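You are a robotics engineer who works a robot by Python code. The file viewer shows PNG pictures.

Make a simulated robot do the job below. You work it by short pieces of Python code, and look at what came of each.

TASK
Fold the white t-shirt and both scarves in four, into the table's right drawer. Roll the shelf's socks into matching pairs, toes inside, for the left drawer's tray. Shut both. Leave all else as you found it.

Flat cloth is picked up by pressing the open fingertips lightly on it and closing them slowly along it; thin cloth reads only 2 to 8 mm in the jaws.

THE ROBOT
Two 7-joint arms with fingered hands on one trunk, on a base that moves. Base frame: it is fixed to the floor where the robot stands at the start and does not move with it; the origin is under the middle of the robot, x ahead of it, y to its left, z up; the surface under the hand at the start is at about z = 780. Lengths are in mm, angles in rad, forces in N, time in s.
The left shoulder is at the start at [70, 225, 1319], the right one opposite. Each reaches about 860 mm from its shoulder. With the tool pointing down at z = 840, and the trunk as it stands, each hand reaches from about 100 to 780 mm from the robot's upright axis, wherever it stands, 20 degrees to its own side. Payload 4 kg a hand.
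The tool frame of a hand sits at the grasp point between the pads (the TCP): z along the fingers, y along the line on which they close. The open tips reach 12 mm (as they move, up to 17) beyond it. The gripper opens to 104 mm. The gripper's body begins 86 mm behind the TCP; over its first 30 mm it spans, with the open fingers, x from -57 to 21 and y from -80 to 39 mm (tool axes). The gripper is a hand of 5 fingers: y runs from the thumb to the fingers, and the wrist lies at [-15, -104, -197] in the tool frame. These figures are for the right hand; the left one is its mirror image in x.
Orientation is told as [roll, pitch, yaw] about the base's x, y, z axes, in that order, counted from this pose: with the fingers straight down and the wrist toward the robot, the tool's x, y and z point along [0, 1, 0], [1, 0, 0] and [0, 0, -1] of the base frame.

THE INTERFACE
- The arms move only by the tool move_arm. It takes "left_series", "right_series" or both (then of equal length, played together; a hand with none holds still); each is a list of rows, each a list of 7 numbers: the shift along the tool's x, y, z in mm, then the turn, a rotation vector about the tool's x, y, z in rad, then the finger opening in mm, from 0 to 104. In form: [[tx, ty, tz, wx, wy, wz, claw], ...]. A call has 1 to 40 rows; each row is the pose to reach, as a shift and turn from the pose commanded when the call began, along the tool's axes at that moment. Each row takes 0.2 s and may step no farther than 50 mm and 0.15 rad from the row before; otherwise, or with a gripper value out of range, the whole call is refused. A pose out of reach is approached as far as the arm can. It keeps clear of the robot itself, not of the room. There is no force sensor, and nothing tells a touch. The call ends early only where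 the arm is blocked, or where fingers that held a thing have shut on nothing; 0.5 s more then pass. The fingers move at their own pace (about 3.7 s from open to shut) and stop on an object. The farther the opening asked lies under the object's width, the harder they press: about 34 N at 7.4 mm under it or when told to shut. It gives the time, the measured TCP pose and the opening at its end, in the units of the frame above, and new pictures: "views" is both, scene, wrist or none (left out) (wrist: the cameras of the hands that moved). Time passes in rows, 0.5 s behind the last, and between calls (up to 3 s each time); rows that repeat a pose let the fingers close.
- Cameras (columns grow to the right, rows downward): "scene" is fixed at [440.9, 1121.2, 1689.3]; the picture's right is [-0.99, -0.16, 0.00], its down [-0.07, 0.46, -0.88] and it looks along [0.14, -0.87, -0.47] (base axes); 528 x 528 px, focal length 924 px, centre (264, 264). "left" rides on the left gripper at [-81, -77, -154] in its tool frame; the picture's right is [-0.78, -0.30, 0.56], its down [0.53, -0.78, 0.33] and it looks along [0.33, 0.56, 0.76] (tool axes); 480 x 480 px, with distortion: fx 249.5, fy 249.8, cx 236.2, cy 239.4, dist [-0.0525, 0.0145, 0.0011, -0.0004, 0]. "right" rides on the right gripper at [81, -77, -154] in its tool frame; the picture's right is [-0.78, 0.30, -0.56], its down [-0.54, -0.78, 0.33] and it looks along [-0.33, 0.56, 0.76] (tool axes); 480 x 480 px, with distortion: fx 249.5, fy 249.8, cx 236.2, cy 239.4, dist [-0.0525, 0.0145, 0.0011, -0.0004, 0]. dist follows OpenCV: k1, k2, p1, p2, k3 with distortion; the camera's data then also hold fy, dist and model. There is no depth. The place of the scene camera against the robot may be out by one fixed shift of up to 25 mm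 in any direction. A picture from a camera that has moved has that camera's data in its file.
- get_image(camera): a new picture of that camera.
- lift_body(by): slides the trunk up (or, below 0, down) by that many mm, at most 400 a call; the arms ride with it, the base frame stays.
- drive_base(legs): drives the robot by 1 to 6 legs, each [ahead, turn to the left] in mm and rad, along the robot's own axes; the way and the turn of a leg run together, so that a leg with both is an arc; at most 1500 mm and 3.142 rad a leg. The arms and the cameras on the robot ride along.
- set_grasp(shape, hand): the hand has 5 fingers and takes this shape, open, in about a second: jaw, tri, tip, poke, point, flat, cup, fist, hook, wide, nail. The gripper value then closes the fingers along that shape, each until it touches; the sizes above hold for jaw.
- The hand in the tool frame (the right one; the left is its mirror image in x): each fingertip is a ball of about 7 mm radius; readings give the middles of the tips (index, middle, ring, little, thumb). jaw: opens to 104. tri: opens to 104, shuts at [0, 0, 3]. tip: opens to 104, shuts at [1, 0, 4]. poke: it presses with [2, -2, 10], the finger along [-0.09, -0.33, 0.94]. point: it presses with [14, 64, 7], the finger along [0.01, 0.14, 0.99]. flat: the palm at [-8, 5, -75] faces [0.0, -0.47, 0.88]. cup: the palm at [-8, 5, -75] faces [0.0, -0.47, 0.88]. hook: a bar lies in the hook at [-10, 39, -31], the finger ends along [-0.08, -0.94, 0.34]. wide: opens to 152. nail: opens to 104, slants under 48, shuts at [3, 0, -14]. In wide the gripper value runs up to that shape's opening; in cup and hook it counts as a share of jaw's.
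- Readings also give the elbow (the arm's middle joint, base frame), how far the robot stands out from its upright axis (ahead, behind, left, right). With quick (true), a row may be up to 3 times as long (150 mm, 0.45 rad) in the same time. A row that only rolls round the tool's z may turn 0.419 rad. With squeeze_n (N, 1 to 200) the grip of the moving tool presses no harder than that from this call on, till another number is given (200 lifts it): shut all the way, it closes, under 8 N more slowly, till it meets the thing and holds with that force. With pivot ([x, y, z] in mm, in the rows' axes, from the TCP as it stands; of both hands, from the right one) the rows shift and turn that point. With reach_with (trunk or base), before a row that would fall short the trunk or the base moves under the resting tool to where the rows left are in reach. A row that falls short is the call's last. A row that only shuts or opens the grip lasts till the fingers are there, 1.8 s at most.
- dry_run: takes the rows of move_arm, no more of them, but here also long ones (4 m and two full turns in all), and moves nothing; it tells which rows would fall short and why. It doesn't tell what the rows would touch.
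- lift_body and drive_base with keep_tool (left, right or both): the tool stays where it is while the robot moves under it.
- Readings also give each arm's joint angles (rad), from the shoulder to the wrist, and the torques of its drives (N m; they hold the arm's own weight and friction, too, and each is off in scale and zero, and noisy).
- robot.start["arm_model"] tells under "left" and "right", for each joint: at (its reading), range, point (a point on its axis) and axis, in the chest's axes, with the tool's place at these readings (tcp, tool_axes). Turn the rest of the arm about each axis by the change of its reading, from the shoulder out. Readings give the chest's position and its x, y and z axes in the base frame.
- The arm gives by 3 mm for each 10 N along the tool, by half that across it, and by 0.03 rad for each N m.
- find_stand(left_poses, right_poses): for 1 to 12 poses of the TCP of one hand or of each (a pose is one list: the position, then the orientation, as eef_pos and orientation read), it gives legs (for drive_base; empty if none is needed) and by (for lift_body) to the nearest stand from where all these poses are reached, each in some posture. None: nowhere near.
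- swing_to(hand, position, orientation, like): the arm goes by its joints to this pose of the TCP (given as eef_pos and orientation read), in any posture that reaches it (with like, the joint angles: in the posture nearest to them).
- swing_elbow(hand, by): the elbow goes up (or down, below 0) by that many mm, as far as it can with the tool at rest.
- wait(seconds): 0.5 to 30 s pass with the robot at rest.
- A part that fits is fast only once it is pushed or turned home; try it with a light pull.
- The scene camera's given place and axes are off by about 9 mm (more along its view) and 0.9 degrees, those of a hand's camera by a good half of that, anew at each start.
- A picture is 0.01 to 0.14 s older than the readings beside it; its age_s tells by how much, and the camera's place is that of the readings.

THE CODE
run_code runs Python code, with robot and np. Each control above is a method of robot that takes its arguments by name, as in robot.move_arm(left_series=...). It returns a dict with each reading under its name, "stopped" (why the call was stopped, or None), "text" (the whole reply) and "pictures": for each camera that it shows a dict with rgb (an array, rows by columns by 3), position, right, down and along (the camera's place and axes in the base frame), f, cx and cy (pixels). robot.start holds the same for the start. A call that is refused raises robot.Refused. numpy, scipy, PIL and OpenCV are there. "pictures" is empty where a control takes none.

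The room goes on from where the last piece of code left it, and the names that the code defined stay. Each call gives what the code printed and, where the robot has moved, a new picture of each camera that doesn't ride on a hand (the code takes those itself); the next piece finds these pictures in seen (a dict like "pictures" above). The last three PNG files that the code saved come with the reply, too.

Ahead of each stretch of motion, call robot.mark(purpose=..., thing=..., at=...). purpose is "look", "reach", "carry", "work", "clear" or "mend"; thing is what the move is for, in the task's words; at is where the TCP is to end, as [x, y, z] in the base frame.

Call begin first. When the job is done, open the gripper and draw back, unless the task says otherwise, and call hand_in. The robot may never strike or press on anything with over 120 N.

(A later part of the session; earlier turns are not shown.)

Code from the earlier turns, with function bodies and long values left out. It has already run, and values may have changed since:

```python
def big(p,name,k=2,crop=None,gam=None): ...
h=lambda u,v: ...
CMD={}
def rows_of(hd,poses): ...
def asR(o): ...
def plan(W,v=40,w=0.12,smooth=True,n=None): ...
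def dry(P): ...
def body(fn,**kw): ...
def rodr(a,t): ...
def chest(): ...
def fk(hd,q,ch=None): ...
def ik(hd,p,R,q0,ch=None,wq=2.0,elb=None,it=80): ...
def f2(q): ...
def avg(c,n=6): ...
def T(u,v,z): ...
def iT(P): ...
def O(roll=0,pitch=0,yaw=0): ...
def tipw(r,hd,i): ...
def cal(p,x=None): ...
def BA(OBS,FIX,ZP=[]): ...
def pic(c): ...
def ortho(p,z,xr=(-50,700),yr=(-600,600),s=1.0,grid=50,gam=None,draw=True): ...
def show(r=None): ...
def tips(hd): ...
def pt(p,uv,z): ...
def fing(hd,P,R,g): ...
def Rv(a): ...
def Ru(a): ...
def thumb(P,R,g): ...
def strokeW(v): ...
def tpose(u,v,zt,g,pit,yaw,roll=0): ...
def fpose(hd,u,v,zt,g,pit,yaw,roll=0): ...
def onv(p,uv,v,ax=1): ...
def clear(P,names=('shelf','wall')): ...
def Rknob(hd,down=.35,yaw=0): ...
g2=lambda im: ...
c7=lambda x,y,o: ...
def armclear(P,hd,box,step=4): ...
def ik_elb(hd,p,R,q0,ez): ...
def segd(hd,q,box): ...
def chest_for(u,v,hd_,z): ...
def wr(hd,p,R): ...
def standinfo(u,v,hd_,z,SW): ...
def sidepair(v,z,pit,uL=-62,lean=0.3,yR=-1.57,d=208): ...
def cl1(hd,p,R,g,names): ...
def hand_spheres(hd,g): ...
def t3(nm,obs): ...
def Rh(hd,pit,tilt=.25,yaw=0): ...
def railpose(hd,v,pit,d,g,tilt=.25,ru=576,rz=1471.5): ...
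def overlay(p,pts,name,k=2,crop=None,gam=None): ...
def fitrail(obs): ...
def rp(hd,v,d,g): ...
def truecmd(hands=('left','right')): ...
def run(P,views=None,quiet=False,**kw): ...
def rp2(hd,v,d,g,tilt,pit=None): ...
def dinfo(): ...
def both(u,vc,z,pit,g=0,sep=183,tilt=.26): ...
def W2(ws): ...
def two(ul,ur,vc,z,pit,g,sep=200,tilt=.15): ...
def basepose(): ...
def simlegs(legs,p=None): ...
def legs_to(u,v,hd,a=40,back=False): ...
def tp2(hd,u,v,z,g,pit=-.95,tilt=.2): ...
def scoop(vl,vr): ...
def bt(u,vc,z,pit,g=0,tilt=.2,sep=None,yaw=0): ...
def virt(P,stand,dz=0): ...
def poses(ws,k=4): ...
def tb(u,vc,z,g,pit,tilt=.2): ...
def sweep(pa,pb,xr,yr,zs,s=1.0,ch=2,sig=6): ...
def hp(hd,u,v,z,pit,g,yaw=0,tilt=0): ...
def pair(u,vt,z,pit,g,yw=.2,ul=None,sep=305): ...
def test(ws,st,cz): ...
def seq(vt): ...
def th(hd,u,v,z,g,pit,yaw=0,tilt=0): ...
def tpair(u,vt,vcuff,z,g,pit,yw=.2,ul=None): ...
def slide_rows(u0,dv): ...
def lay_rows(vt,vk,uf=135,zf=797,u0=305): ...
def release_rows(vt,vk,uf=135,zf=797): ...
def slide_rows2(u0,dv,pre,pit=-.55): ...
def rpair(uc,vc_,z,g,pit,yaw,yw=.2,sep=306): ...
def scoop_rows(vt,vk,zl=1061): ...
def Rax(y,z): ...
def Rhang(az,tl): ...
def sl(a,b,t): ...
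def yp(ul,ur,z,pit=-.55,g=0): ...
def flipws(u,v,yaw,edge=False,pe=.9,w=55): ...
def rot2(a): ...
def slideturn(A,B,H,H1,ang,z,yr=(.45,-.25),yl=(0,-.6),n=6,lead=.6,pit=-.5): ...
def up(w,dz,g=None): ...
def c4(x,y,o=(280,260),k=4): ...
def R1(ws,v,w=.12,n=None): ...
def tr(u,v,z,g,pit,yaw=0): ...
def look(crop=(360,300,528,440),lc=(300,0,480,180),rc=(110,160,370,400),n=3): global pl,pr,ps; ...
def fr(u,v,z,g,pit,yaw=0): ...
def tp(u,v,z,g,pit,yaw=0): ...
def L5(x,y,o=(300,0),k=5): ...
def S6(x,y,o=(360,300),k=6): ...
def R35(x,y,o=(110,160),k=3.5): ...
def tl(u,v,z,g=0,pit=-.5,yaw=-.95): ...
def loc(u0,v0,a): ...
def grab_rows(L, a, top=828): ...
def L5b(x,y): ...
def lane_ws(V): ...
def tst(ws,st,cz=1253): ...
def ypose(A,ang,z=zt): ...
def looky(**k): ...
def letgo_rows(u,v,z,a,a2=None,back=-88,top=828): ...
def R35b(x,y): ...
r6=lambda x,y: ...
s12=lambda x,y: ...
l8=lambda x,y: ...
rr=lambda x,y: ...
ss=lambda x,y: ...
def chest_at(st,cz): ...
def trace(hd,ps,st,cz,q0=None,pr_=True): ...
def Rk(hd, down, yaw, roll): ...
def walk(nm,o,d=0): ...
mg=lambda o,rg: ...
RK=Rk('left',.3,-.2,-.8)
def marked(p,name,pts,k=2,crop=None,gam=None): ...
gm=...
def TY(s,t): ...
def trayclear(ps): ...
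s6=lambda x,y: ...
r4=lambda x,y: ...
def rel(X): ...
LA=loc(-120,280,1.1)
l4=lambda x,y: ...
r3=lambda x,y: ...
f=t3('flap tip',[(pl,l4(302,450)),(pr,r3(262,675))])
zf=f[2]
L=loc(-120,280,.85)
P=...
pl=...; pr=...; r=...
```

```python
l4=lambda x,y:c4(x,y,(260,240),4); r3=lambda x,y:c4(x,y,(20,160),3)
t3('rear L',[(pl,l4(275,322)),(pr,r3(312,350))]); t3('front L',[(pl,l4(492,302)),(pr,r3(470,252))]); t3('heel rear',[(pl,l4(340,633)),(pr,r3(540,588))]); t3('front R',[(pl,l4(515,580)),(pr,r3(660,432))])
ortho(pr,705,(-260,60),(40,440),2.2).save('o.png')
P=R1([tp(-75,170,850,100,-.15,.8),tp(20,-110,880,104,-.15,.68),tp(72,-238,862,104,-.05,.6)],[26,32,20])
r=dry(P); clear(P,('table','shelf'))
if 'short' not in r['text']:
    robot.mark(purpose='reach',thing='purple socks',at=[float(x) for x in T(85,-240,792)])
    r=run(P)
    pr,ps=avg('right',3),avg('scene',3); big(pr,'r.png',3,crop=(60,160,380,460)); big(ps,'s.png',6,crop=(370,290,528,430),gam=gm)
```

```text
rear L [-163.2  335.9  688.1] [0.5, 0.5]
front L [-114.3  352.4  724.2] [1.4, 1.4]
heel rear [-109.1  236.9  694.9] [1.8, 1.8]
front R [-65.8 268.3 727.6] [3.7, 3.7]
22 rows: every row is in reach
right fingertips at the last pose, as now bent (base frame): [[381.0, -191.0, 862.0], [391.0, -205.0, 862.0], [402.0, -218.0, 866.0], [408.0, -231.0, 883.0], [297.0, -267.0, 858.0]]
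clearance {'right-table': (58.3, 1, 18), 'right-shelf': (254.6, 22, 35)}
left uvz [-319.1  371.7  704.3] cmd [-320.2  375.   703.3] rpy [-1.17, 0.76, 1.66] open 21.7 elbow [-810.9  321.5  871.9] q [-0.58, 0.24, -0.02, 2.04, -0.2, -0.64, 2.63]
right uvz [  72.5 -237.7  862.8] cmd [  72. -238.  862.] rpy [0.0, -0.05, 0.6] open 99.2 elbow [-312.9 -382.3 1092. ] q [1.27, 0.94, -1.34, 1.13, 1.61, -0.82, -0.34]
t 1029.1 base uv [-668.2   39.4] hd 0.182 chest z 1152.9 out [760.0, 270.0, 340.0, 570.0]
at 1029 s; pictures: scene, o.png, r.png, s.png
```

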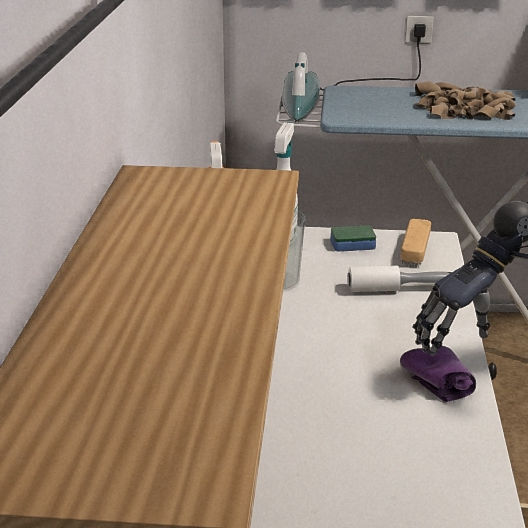

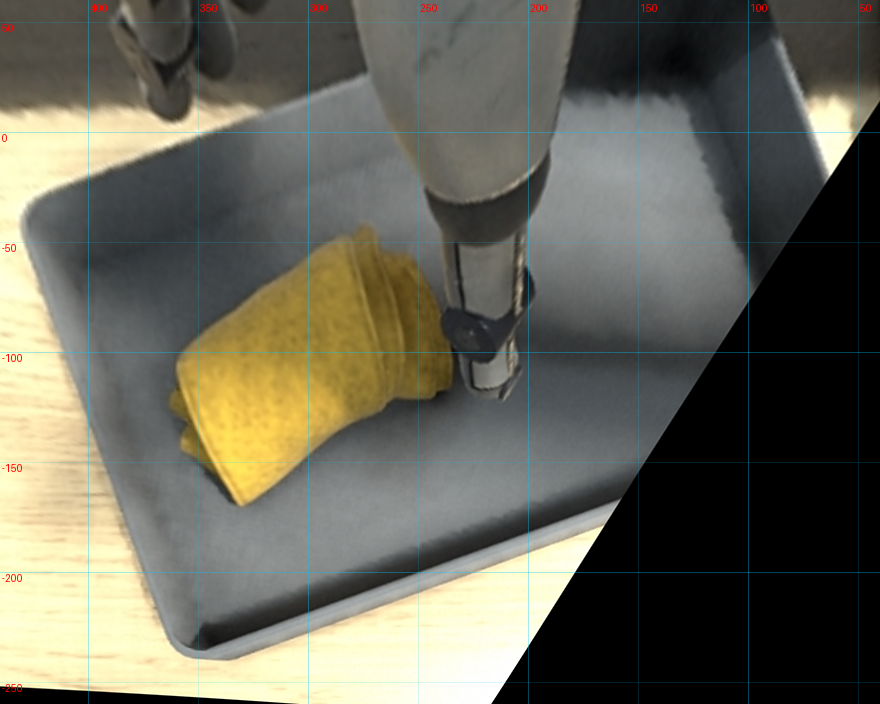

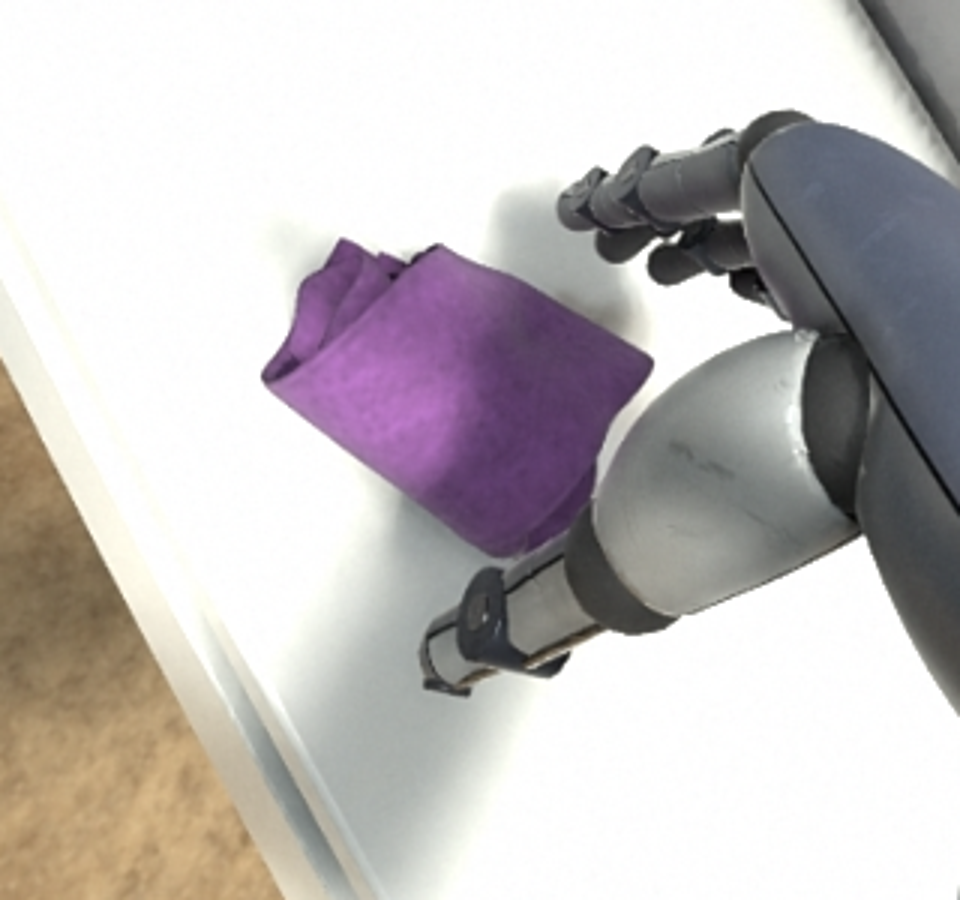

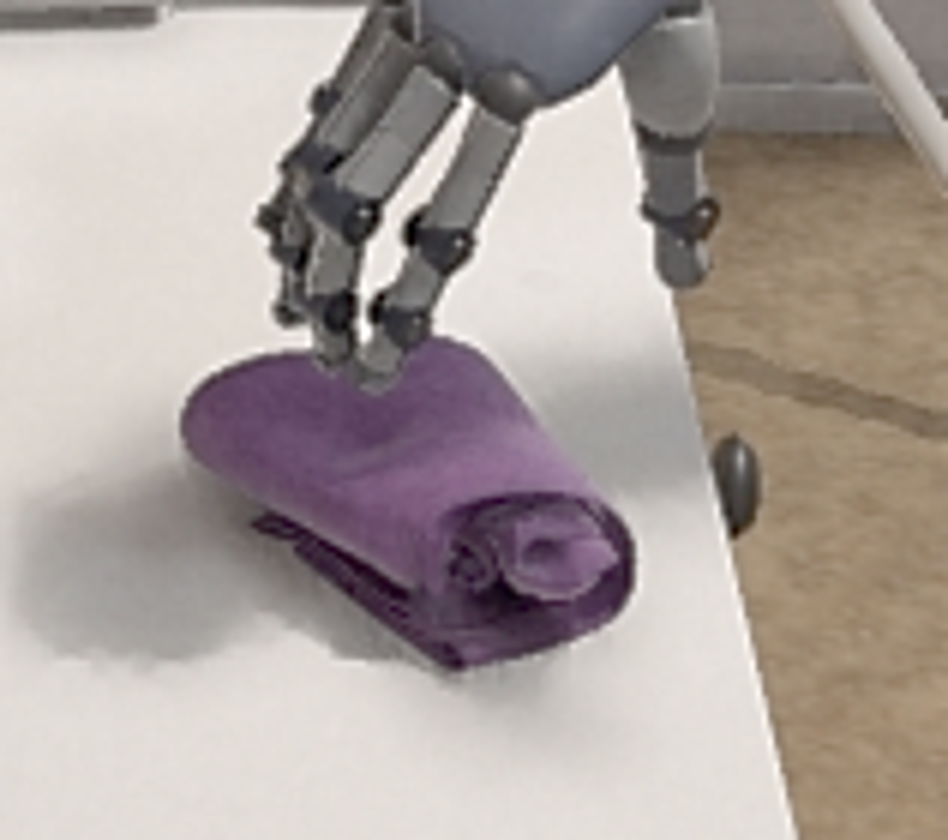

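```python
s6=lambda x,y:c4(x,y,(370,290),6); r3=lambda x,y:c4(x,y,(60,160),3)
a=.6; d=np.array([np.cos(a),np.sin(a)]); e=np.array([-d[1],d[0]]); c0=np.array([85,-240])
def rel(X): return np.round([(X[:2]-c0)@d,(X[:2]-c0)@e,X[2]])
for nm,o in [('cuff L',[(pr,r3(342,238)),(ps,s6(460,668))]),('rear L',[(pr,r3(263,377)),(ps,s6(634,555))]),('front L',[(pr,r3(440,244)),(ps,s6(440,525))]),('front R',[(pr,r3(654,362)),(ps,s6(185,415))]),('rear R',[(pr,r3(500,556)),(ps,s6(470,355))])]:
    print(rel(t3(nm,o)))
print('cuff R',rel(pt(ps,h(*s6(252,522)),785)))
ortho(pr,808,(-20,190),(-340,-130),4,grid=25).save('o.png')
```

```text
cuff L [  89.8 -167.2  785.8] [0.3, 0.3]
[ 45.  57. 786.]
rear L [  38.  -200.7  802.8] [1.6, 1.6]
[-17.  59. 803.]
front L [  97.9 -187.7  820.9] [2.0, 2.0]
[ 40.  36. 821.]
front R [ 166.1 -260.6  809.1] [4.6, 4.6]
[ 55. -63. 809.]
rear R [  75.6 -283.3  811.5] [5.1, 5.1]
[-32. -30. 811.]
cuff R [ 51. -29. 785.]
at 1029 s; pictures: o.png
```

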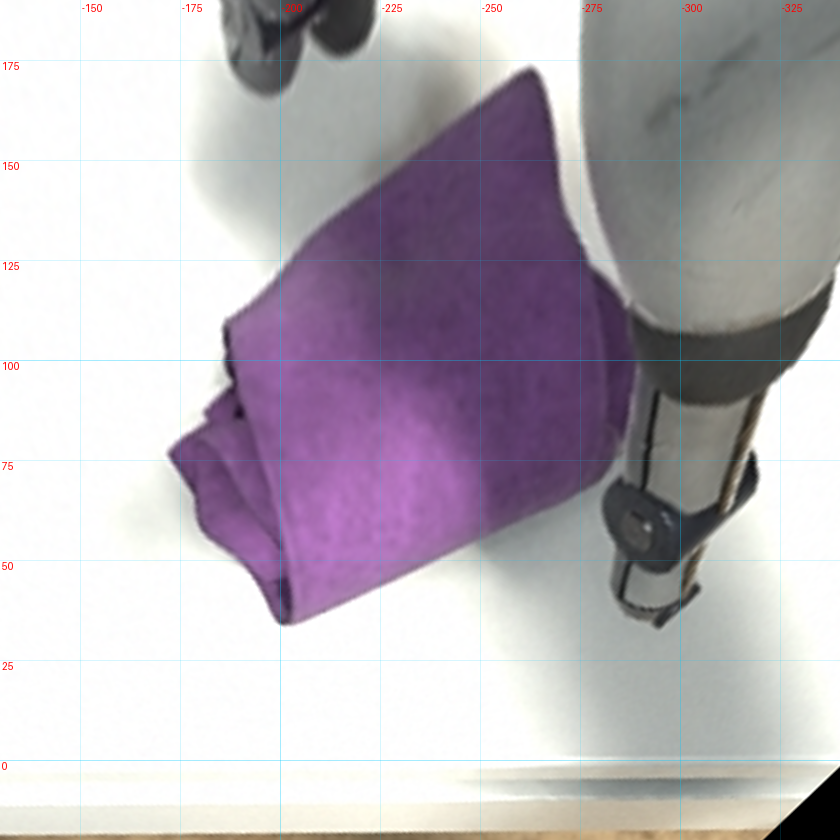

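```python
c=(93,-225)
P=R1([tp(*c,832,104,-.1,.6),tp(*c,799,104,-.1,.6),tp(*c,798.5,82,-.1,.6),tp(*c,798,56,-.1,.6),tp(*c,796.5,27,-.1,.6),tp(*c,796.5,27,-.1,.6)],[14,10,5,5,5,5],n=[0,0,4,5,6,1])
r=dry(P); clear(P,('table',))
if 'short' not in r['text']:
    r=run(P)
    pr,ps=avg('right',3),avg('scene',3); big(pr,'r.png',4,crop=(100,170,340,400)); big(ps,'s.png',6,crop=(370,290,528,430),gam=gm)
    print(tips('right'))
```

```text
23 rows: every row is in reach
right fingertips at the last pose, as now bent (base frame): [[403.0, -175.0, 800.0], [414.0, -188.0, 799.0], [424.0, -202.0, 803.0], [431.0, -216.0, 822.0], [315.0, -253.0, 789.0]]
clearance {'right-table': (1.1, 7, 36)}
left uvz [-319.1  371.8  704.4] cmd [-320.2  375.   703.3] rpy [-1.17, 0.76, 1.66] open 21.7 elbow [-810.9  321.5  871.9] q [-0.58, 0.24, -0.02, 2.04, -0.2, -0.64, 2.63]
right uvz [  93.3 -224.   797.5] cmd [  93.  -225.   796.5] rpy [0.01, -0.1, 0.61] open 19.8 elbow [-300.6 -352.2 1055. ] q [1.14, 0.81, -1.28, 0.94, 1.68, -0.68, -0.51]
t 1037.6 base uv [-668.2   39.4] hd 0.182 chest z 1152.9 out [760.0, 270.0, 340.0, 550.0]
[[ 103.5 -208.5  795.7]
 [ 116.9 -220.6  796.2]
 [ 121.2 -239.   797.8]
 [ 128.9 -251.6  810.7]
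 [  79.6 -233.5  792.8]]
at 1038 s; pictures: scene, r.png, s.png
```

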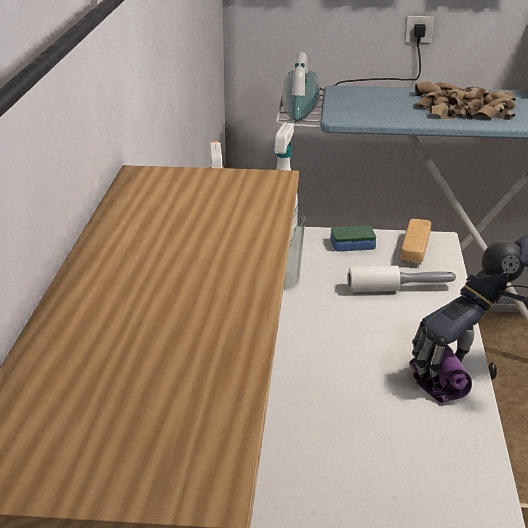

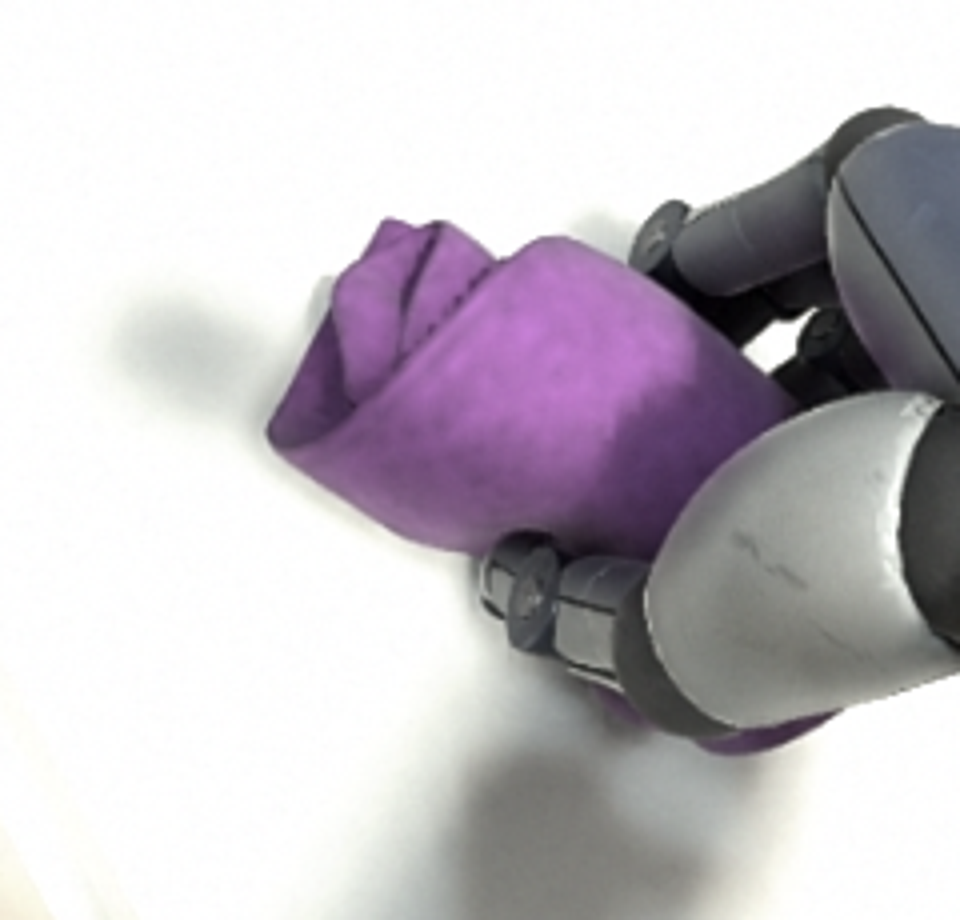

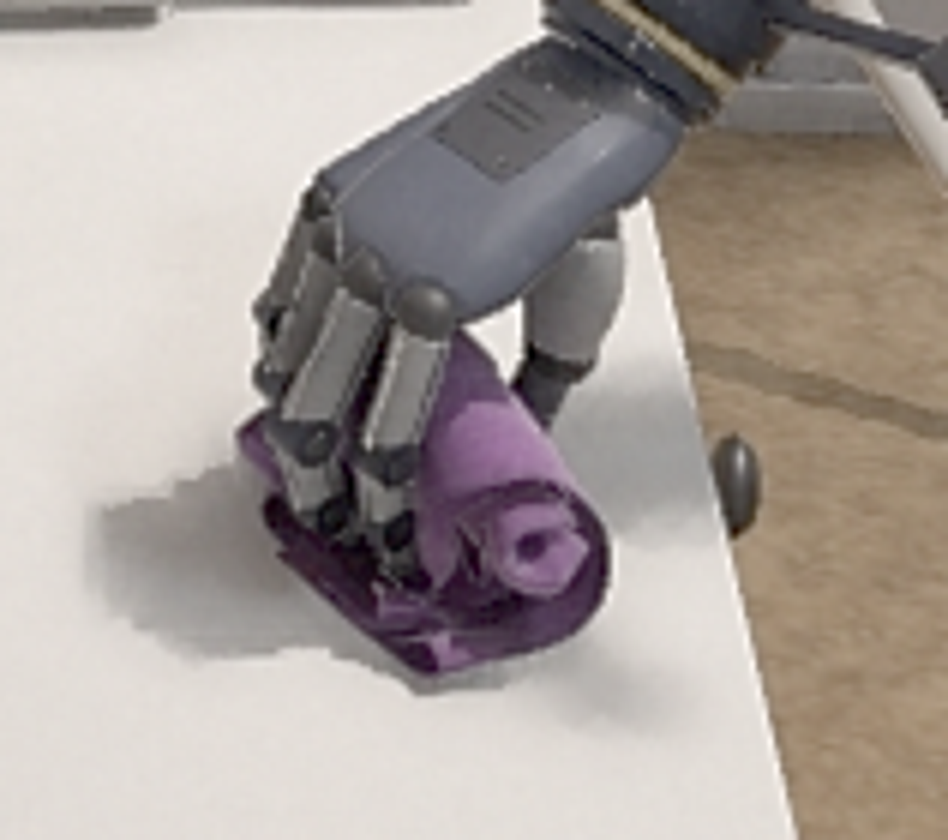

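```python
P=R1([tp(*c,812,23,-.1,.6),tp(c[0]+2,c[1]+6,850,23,-.15,.6),tp(c[0]-5,c[1]+30,878,23,-.2,.6)],[5,10,12])
r=dry(P)
if 'short' not in r['text']:
    robot.mark(purpose='carry',thing='purple socks',at=[float(x) for x in T(-125,150,695)])
    r=run(P)
    pr,ps=avg('right',3),avg('scene',3); big(pr,'r.png',4,crop=(100,170,340,400)); big(ps,'s.png',6,crop=(370,290,528,430),gam=gm)
```

```text
11 rows: every row is in reach
right fingertips at the last pose, as now bent (base frame): [[363.0, -171.0, 878.0], [376.0, -183.0, 879.0], [382.0, -200.0, 881.0], [390.0, -213.0, 894.0], [341.0, -197.0, 872.0]]
left uvz [-318.9  372.   704.8] cmd [-320.2  375.   703.3] rpy [-1.17, 0.76, 1.66] open 22.0 elbow [-811.   320.5  872. ] q [-0.58, 0.24, -0.02, 2.04, -0.2, -0.64, 2.63]
right uvz [  88.8 -195.2  878.7] cmd [  88. -195.  878.] rpy [-0.0, -0.21, 0.6] open 23.0 elbow [-311.7 -379.4 1086. ] q [1.24, 0.92, -1.32, 1.2, 1.57, -0.66, -0.27]
t 1040.5 base uv [-668.2   39.4] hd 0.182 chest z 1152.9 out [760.0, 270.0, 340.0, 570.0]
at 1042 s; pictures: scene, r.png, s.png
```

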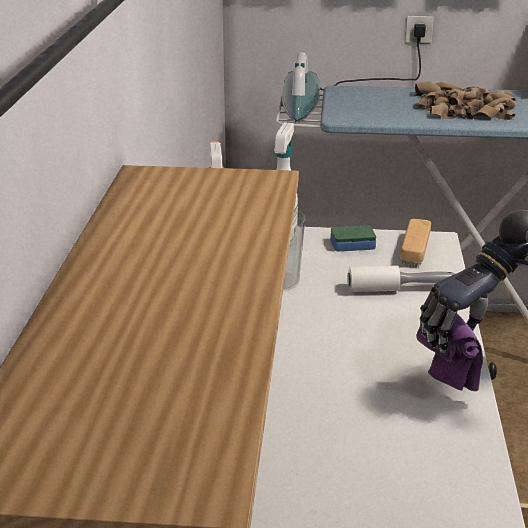

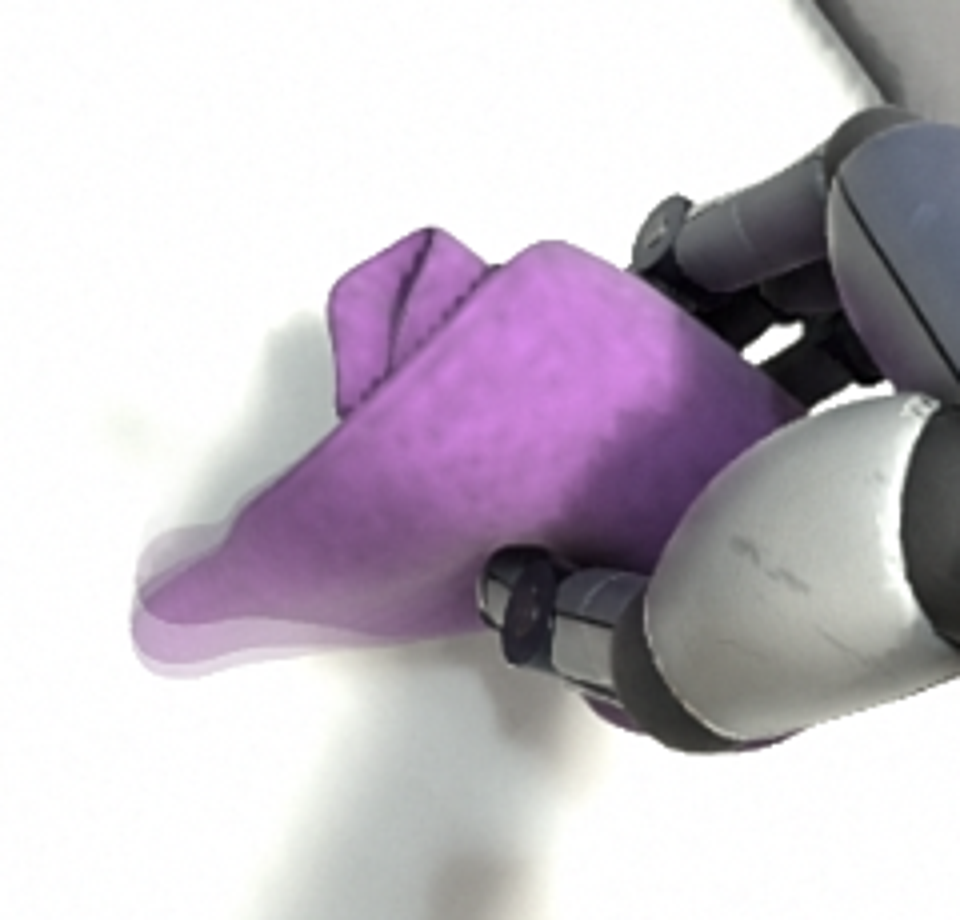

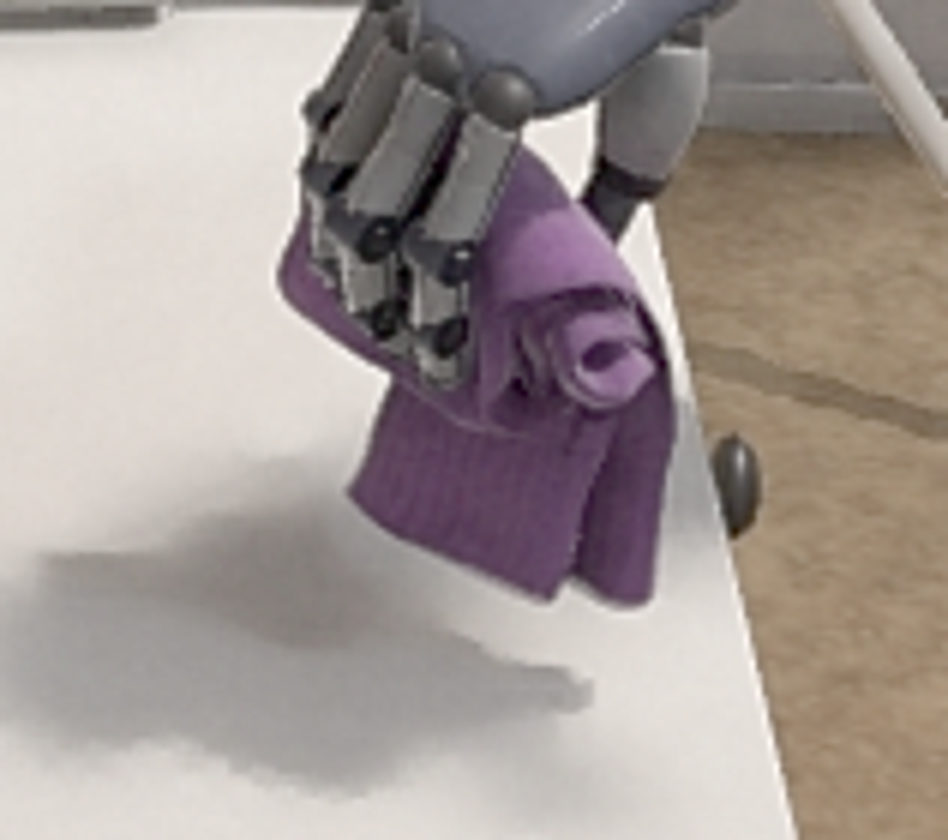

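```python
pr,ps=avg('right',3),avg('scene',3)
r4=lambda x,y:c4(x,y,(100,170),4)
tcp=np.array([88.8,-195.2,878.7]); d=np.array([np.cos(.6),np.sin(.6)]); e=np.array([-d[1],d[0]])
def rel(X): return np.round([(X[:2]-tcp[:2])@d,(X[:2]-tcp[:2])@e,X[2]-tcp[2]])
print(rel(t3('flap out',[(pr,r4(145,630)),(ps,s6(648,600))])))
for nm,xy in [('flap R',(350,490)),('flap L in',(550,600))]: print(nm,[rel(pt(ps,h(*s6(*xy)),z)).tolist() for z in(795,805,815)])
TRAY=[-128,236,.335]
LB=loc(-133,150,.7)
G3=T(-365,374,703.5)
wsR=[tp(55,-90,886,23,-.2,.6),tp(-55,130,880,23,-.25,.6),tp(*LB(78),830,23,-.3,.6),tp(*LB(78),762,23,-.3,.6)]
g0=CMD['left'][0]
wsL=[(g0+(G3-g0)*k,RK,10) for k in(.35,1,1,1)]
P=plan({'right':wsR,'left':wsL},v=[20,28,18,12])
r=dry(P); clear(P,('table',)); trayclear(P['right'])
ws3=[tp(*LB(70),748,23,-.3,.6),tp(*LB(50),734,23,-.27,.6),tp(*LB(22),712,23,-.18,.6),tp(*LB(0),694,23,-.1,.6)]
PP=poses([{'right':w} for w in [wsR[-1]]+ws3+[tp(*LB(10),696,96,-.1,.6)]],3); clear(PP,('table',)); trayclear(PP['right'])
trace('left',wsL[-1:],basepose(),1153);
```

```text
flap out [  39.4 -176.9  805.6] [1.1, 1.1]
[-30.  43. -73.]
flap R [[-3.0, -52.0, -84.0], [7.0, -41.0, -74.0], [17.0, -29.0, -64.0]]
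flap L in [[-17.0, 20.0, -84.0], [-7.0, 30.0, -74.0], [3.0, 41.0, -64.0]]
25 rows: every row is in reach
left fingertips at the last pose, as now bent (base frame): [[-139.0, 359.0, 695.0], [-143.0, 350.0, 684.0], [-150.0, 335.0, 674.0], [-167.0, 329.0, 667.0], [-138.0, 333.0, 714.0]]
right fingertips at the last pose, as now bent (base frame): [[172.0, 210.0, 763.0], [182.0, 196.0, 763.0], [188.0, 179.0, 765.0], [196.0, 166.0, 777.0], [151.0, 185.0, 754.0]]
clearance {'right-table': (30.2, 25, 28), 'left-table': (313.1, 1, 36), 'hands': (245.6, 25)}
tray walls 51.3
clearance {'right-table': (30.2, 1, 28)}
tray walls 0.8
left [-365.  374.  703.] e 0.0 q [-0.73, 0.24, 0.03, 2.1, -0.21, -0.56, 2.65] marg 0.36 elb [-845.  295.  907.] sw 354
at 1044 s; pictures: scene
```

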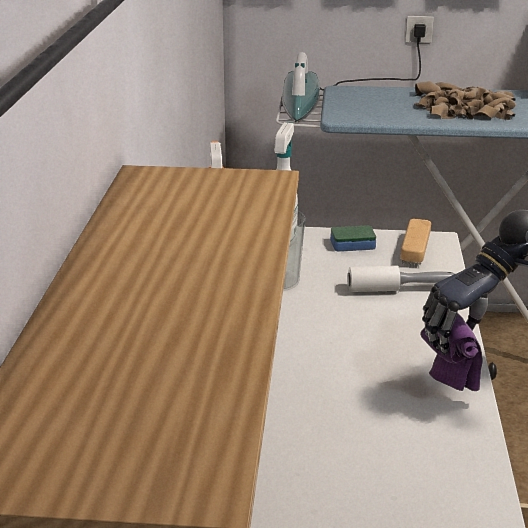

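```python
LB=loc(-121,147,.68)
wsR=[tp(55,-90,886,23,-.2,.6),tp(-55,120,880,23,-.25,.6),tp(*LB(74),830,23,-.3,.6),tp(*LB(74),760,23,-.3,.6)]
P=plan({'right':wsR,'left':wsL},v=[20,28,18,12])
r=dry(P); cl=clear(P,('table',)); trayclear(P['right'])
ws3=[tp(*LB(66),747,23,-.3,.6),tp(*LB(48),733,23,-.27,.6),tp(*LB(22),712,23,-.18,.6),tp(*LB(0),694,23,-.1,.6)]
PP=poses([{'right':w} for w in [wsR[-1]]+ws3+[tp(*LB(12),696,96,-.1,.6),tp(*LB(12),790,96,-.1,.6)]],3); clear(PP,('table',)); trayclear(PP['right'])
if 'short' not in r['text'] and cl['right-table'][0]>12:
    r=run(P)
    pr,pl=avg('right',3),avg('left',3); big(pr,'r.png',2.5,crop=(0,80,400,480)); big(pl,'l.png',4,crop=(260,240,480,480),gam=gm)
```

```text
25 rows: every row is in reach
left fingertips at the last pose, as now bent (base frame): [[-139.0, 359.0, 695.0], [-143.0, 350.0, 684.0], [-150.0, 335.0, 674.0], [-167.0, 329.0, 667.0], [-138.0, 333.0, 714.0]]
right fingertips at the last pose, as now bent (base frame): [[182.0, 204.0, 761.0], [192.0, 190.0, 761.0], [198.0, 173.0, 763.0], [206.0, 160.0, 775.0], [161.0, 179.0, 752.0]]
clearance {'right-table': (20.1, 25, 28), 'left-table': (313.1, 1, 36), 'hands': (254.3, 25)}
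tray walls 45.3
clearance {'right-table': (20.1, 1, 28)}
tray walls 11.8
left uvz [-362.5  371.4  704.8] cmd [-365.   374.   703.5] rpy [-1.17, 0.76, 1.66] open 21.3 elbow [-847.7  313.3  896.9] q [-0.72, 0.23, 0.02, 2.1, -0.23, -0.56, 2.66]
right uvz [-63.9 193.9 760.5] cmd [-63.5 193.5 760. ] rpy [0.0, -0.3, 0.6] open 14.4 elbow [-279.4 -179.3  973. ] q [0.99, 0.25, -1.47, 1.38, 0.19, -0.83, 1.11]
t 1049.2 base uv [-668.2   39.4] hd 0.182 chest z 1152.9 out [670.0, 270.0, 340.0, 380.0]
at 1050 s; pictures: scene, r.png, l.png
```

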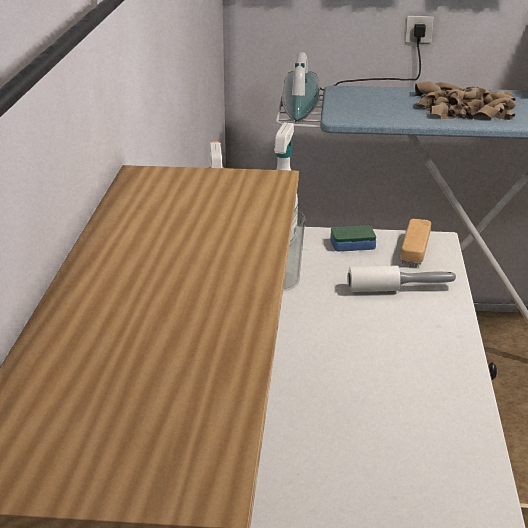

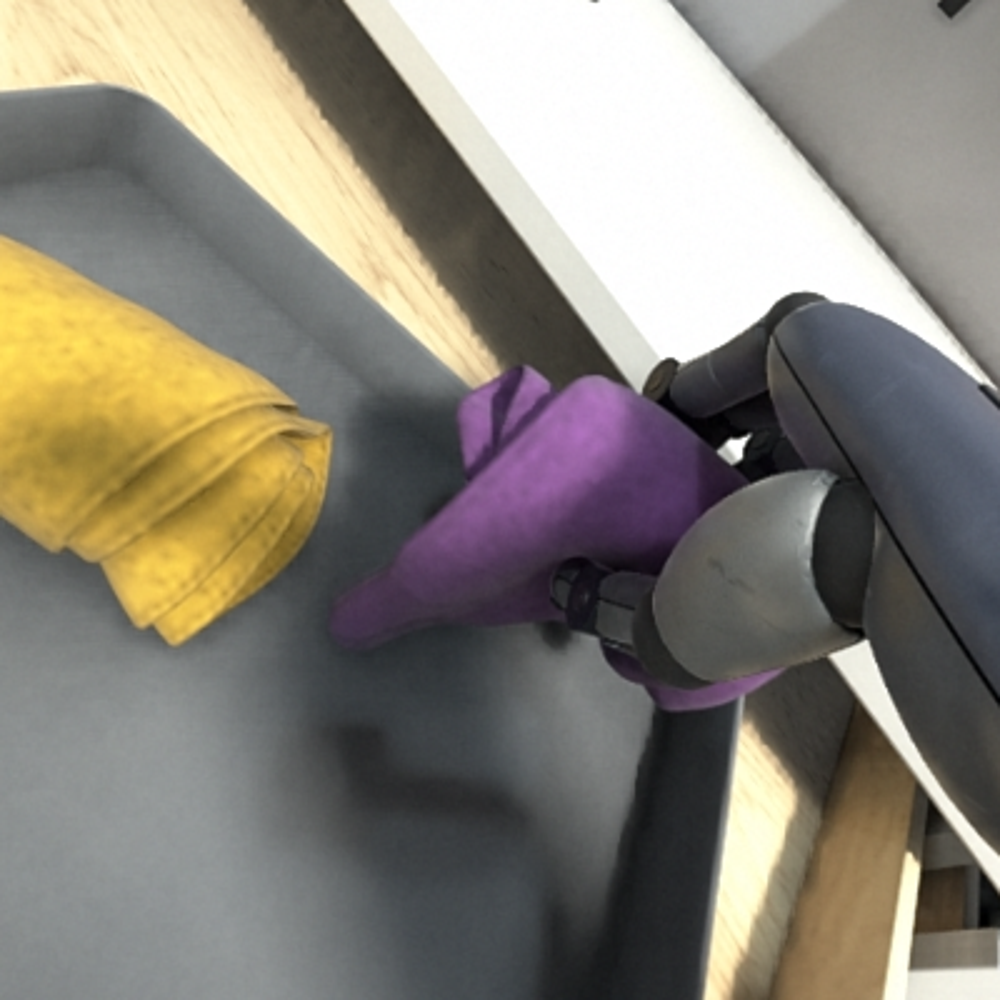

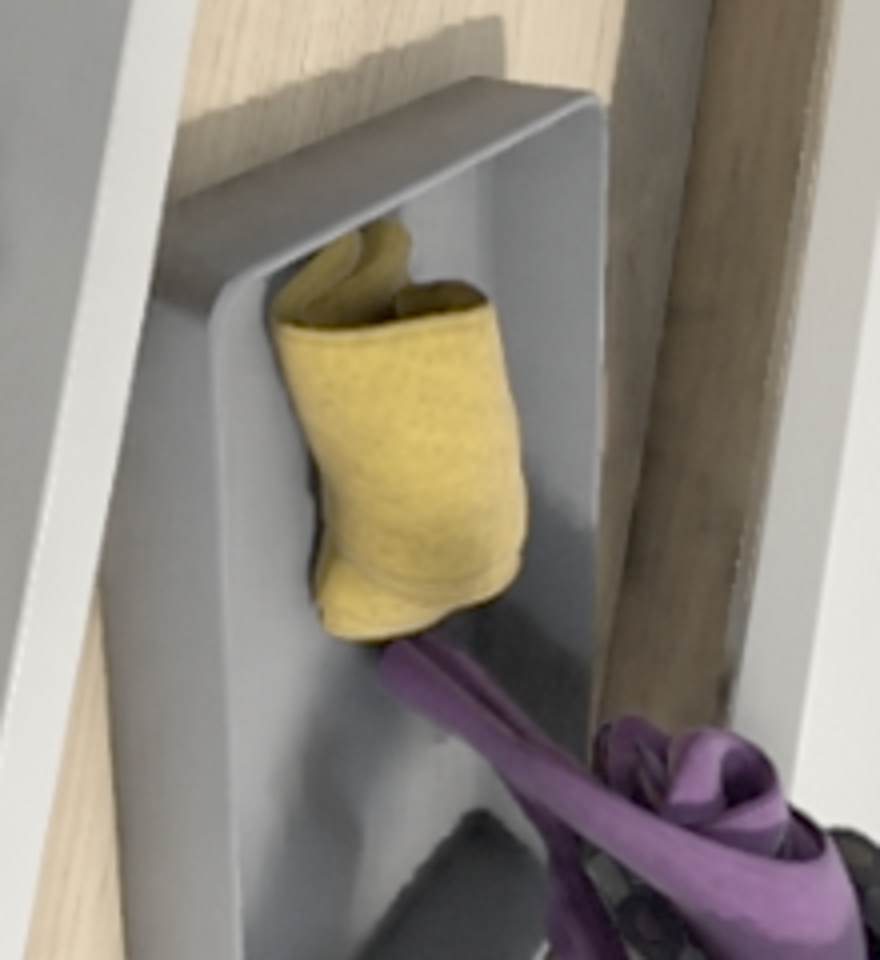

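```python
l4=lambda x,y:c4(x,y,(260,240),4); r25=lambda x,y:c4(x,y,(0,80),2.5)
f=t3('flap tip',[(pl,l4(383,675)),(pr,r25(337,632))])
P=R1(ws3,[5,6,8,6])
r=dry(P)
if 'short' not in r['text'] and 672<f[2]<696:
    r=run(P)
    pr,pl=avg('right',3),avg('left',3); big(pr,'r.png',2.5,crop=(0,80,400,480)); big(pl,'l.png',4,crop=(260,240,480,480),gam=gm)
```

```text
flap tip [-112.1  213.3  692.1] [0.9, 0.9]
16 rows: every row is in reach
right fingertips at the last pose, as now bent (base frame): [[127.0, 152.0, 692.0], [137.0, 138.0, 691.0], [143.0, 122.0, 694.0], [154.0, 110.0, 707.0], [106.0, 127.0, 689.0]]
left uvz [-363.1  371.4  704.8] cmd [-365.   374.   703.5] rpy [-1.17, 0.76, 1.66] open 21.3 elbow [-848.7  313.3  897. ] q [-0.73, 0.23, 0.02, 2.1, -0.23, -0.56, 2.66]
right uvz [-120.6  148.2  697.5] cmd [-121.  147.  694.] rpy [0.0, -0.11, 0.6] open 14.6 elbow [-291.6 -207.5  960. ] q [0.93, 0.33, -1.53, 1.47, 0.31, -0.9, 1.07]
t 1053.5 base uv [-668.2   39.4] hd 0.182 chest z 1152.6 out [610.0, 270.0, 340.0, 400.0]
at 1055 s; pictures: scene, r.png, l.png
```

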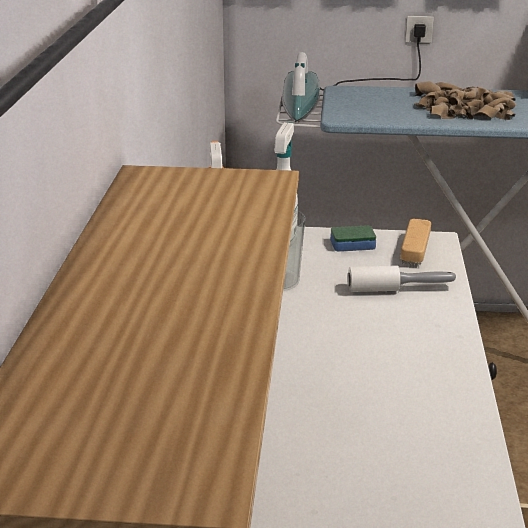

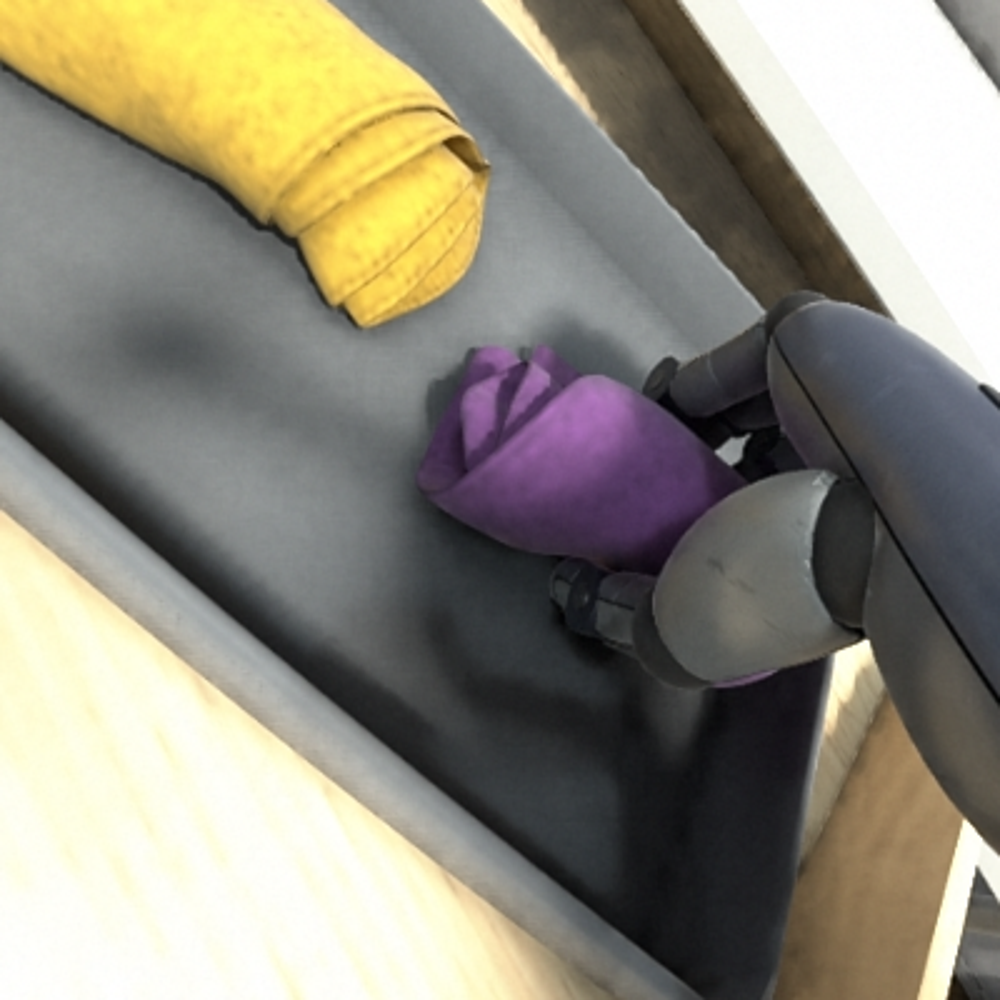

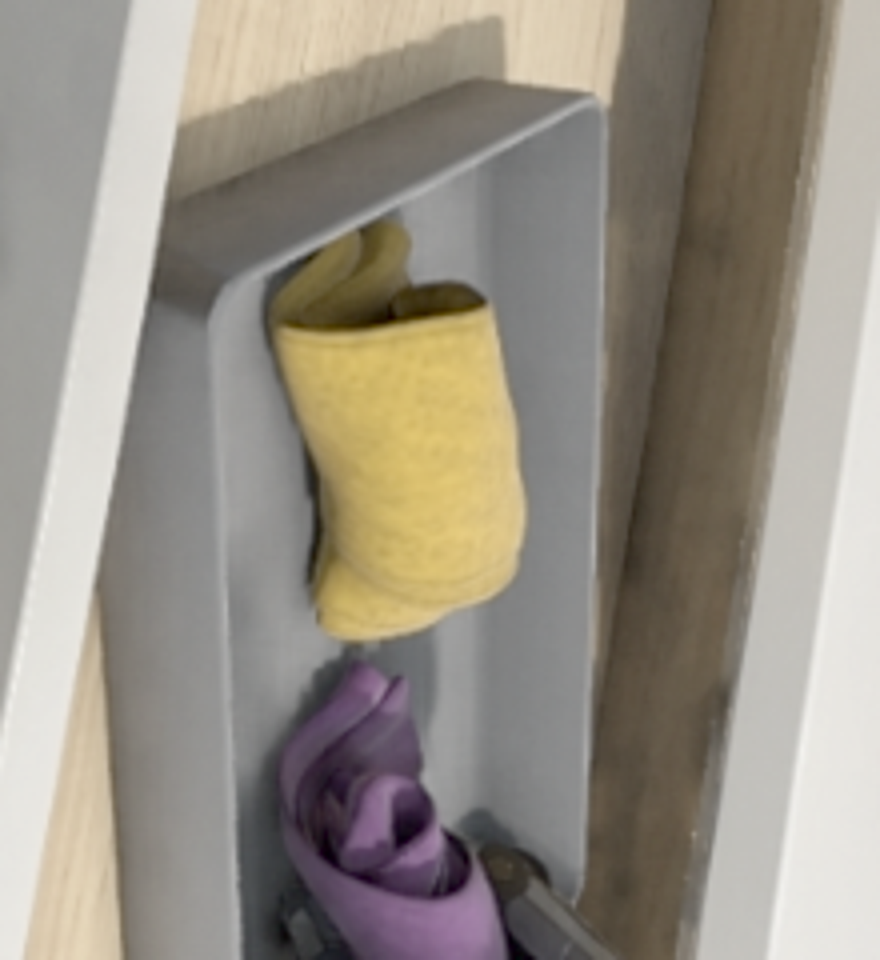

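```python
L=loc(-121,147,.6)
P=R1([tp(*L(3),698,36,-.08,.6),tp(*L(13),699,62,-.04,.6),tp(*L(15),699,94,0,.6),tp(*L(15),701,99,0,.6),tp(*L(14),750,99,0,.6),tp(*L(-5),805,99,-.1,.6)],[5,5,5,5,10,18],n=[4,5,5,2,0,0])
r=dry(P); cl=clear(P,('table',)); trayclear(P['right'])
if 'short' not in r['text'] and cl['right-table'][0]>10:
    robot.mark(purpose='clear',thing='purple socks',at=[float(x) for x in P['right'][-1][0]])
    r=run(P)
    pr,pl=avg('right',3),avg('left',3); big(pr,'r.png',2.5,crop=(0,80,400,480)); big(pl,'l.png',4,crop=(260,240,480,480),gam=gm)
```

```text
25 rows: every row is in reach
right fingertips at the last pose, as now bent (base frame): [[123.0, 149.0, 802.0], [133.0, 135.0, 802.0], [139.0, 119.0, 805.0], [150.0, 107.0, 818.0], [102.0, 124.0, 800.0]]
clearance {'right-table': (26.1, 20, 29)}
tray walls 24.2
left uvz [-363.3  371.5  704.8] cmd [-365.   374.   703.5] rpy [-1.17, 0.76, 1.66] open 21.5 elbow [-848.7  313.3  898. ] q [-0.73, 0.23, 0.02, 2.1, -0.23, -0.55, 2.66]
right uvz [-124.4  144.5  805.1] cmd [-125.1  144.2  805. ] rpy [0.0, -0.1, 0.6] open 95.8 elbow [-264.8 -224.5 1010. ] q [1.1, 0.39, -1.49, 1.71, 0.49, -1.11, 1.04]
t 1061.6 base uv [-668.2   39.4] hd 0.182 chest z 1153.5 out [630.0, 270.0, 340.0, 420.0]
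at 1062 s; pictures: scene, r.png, l.png
```

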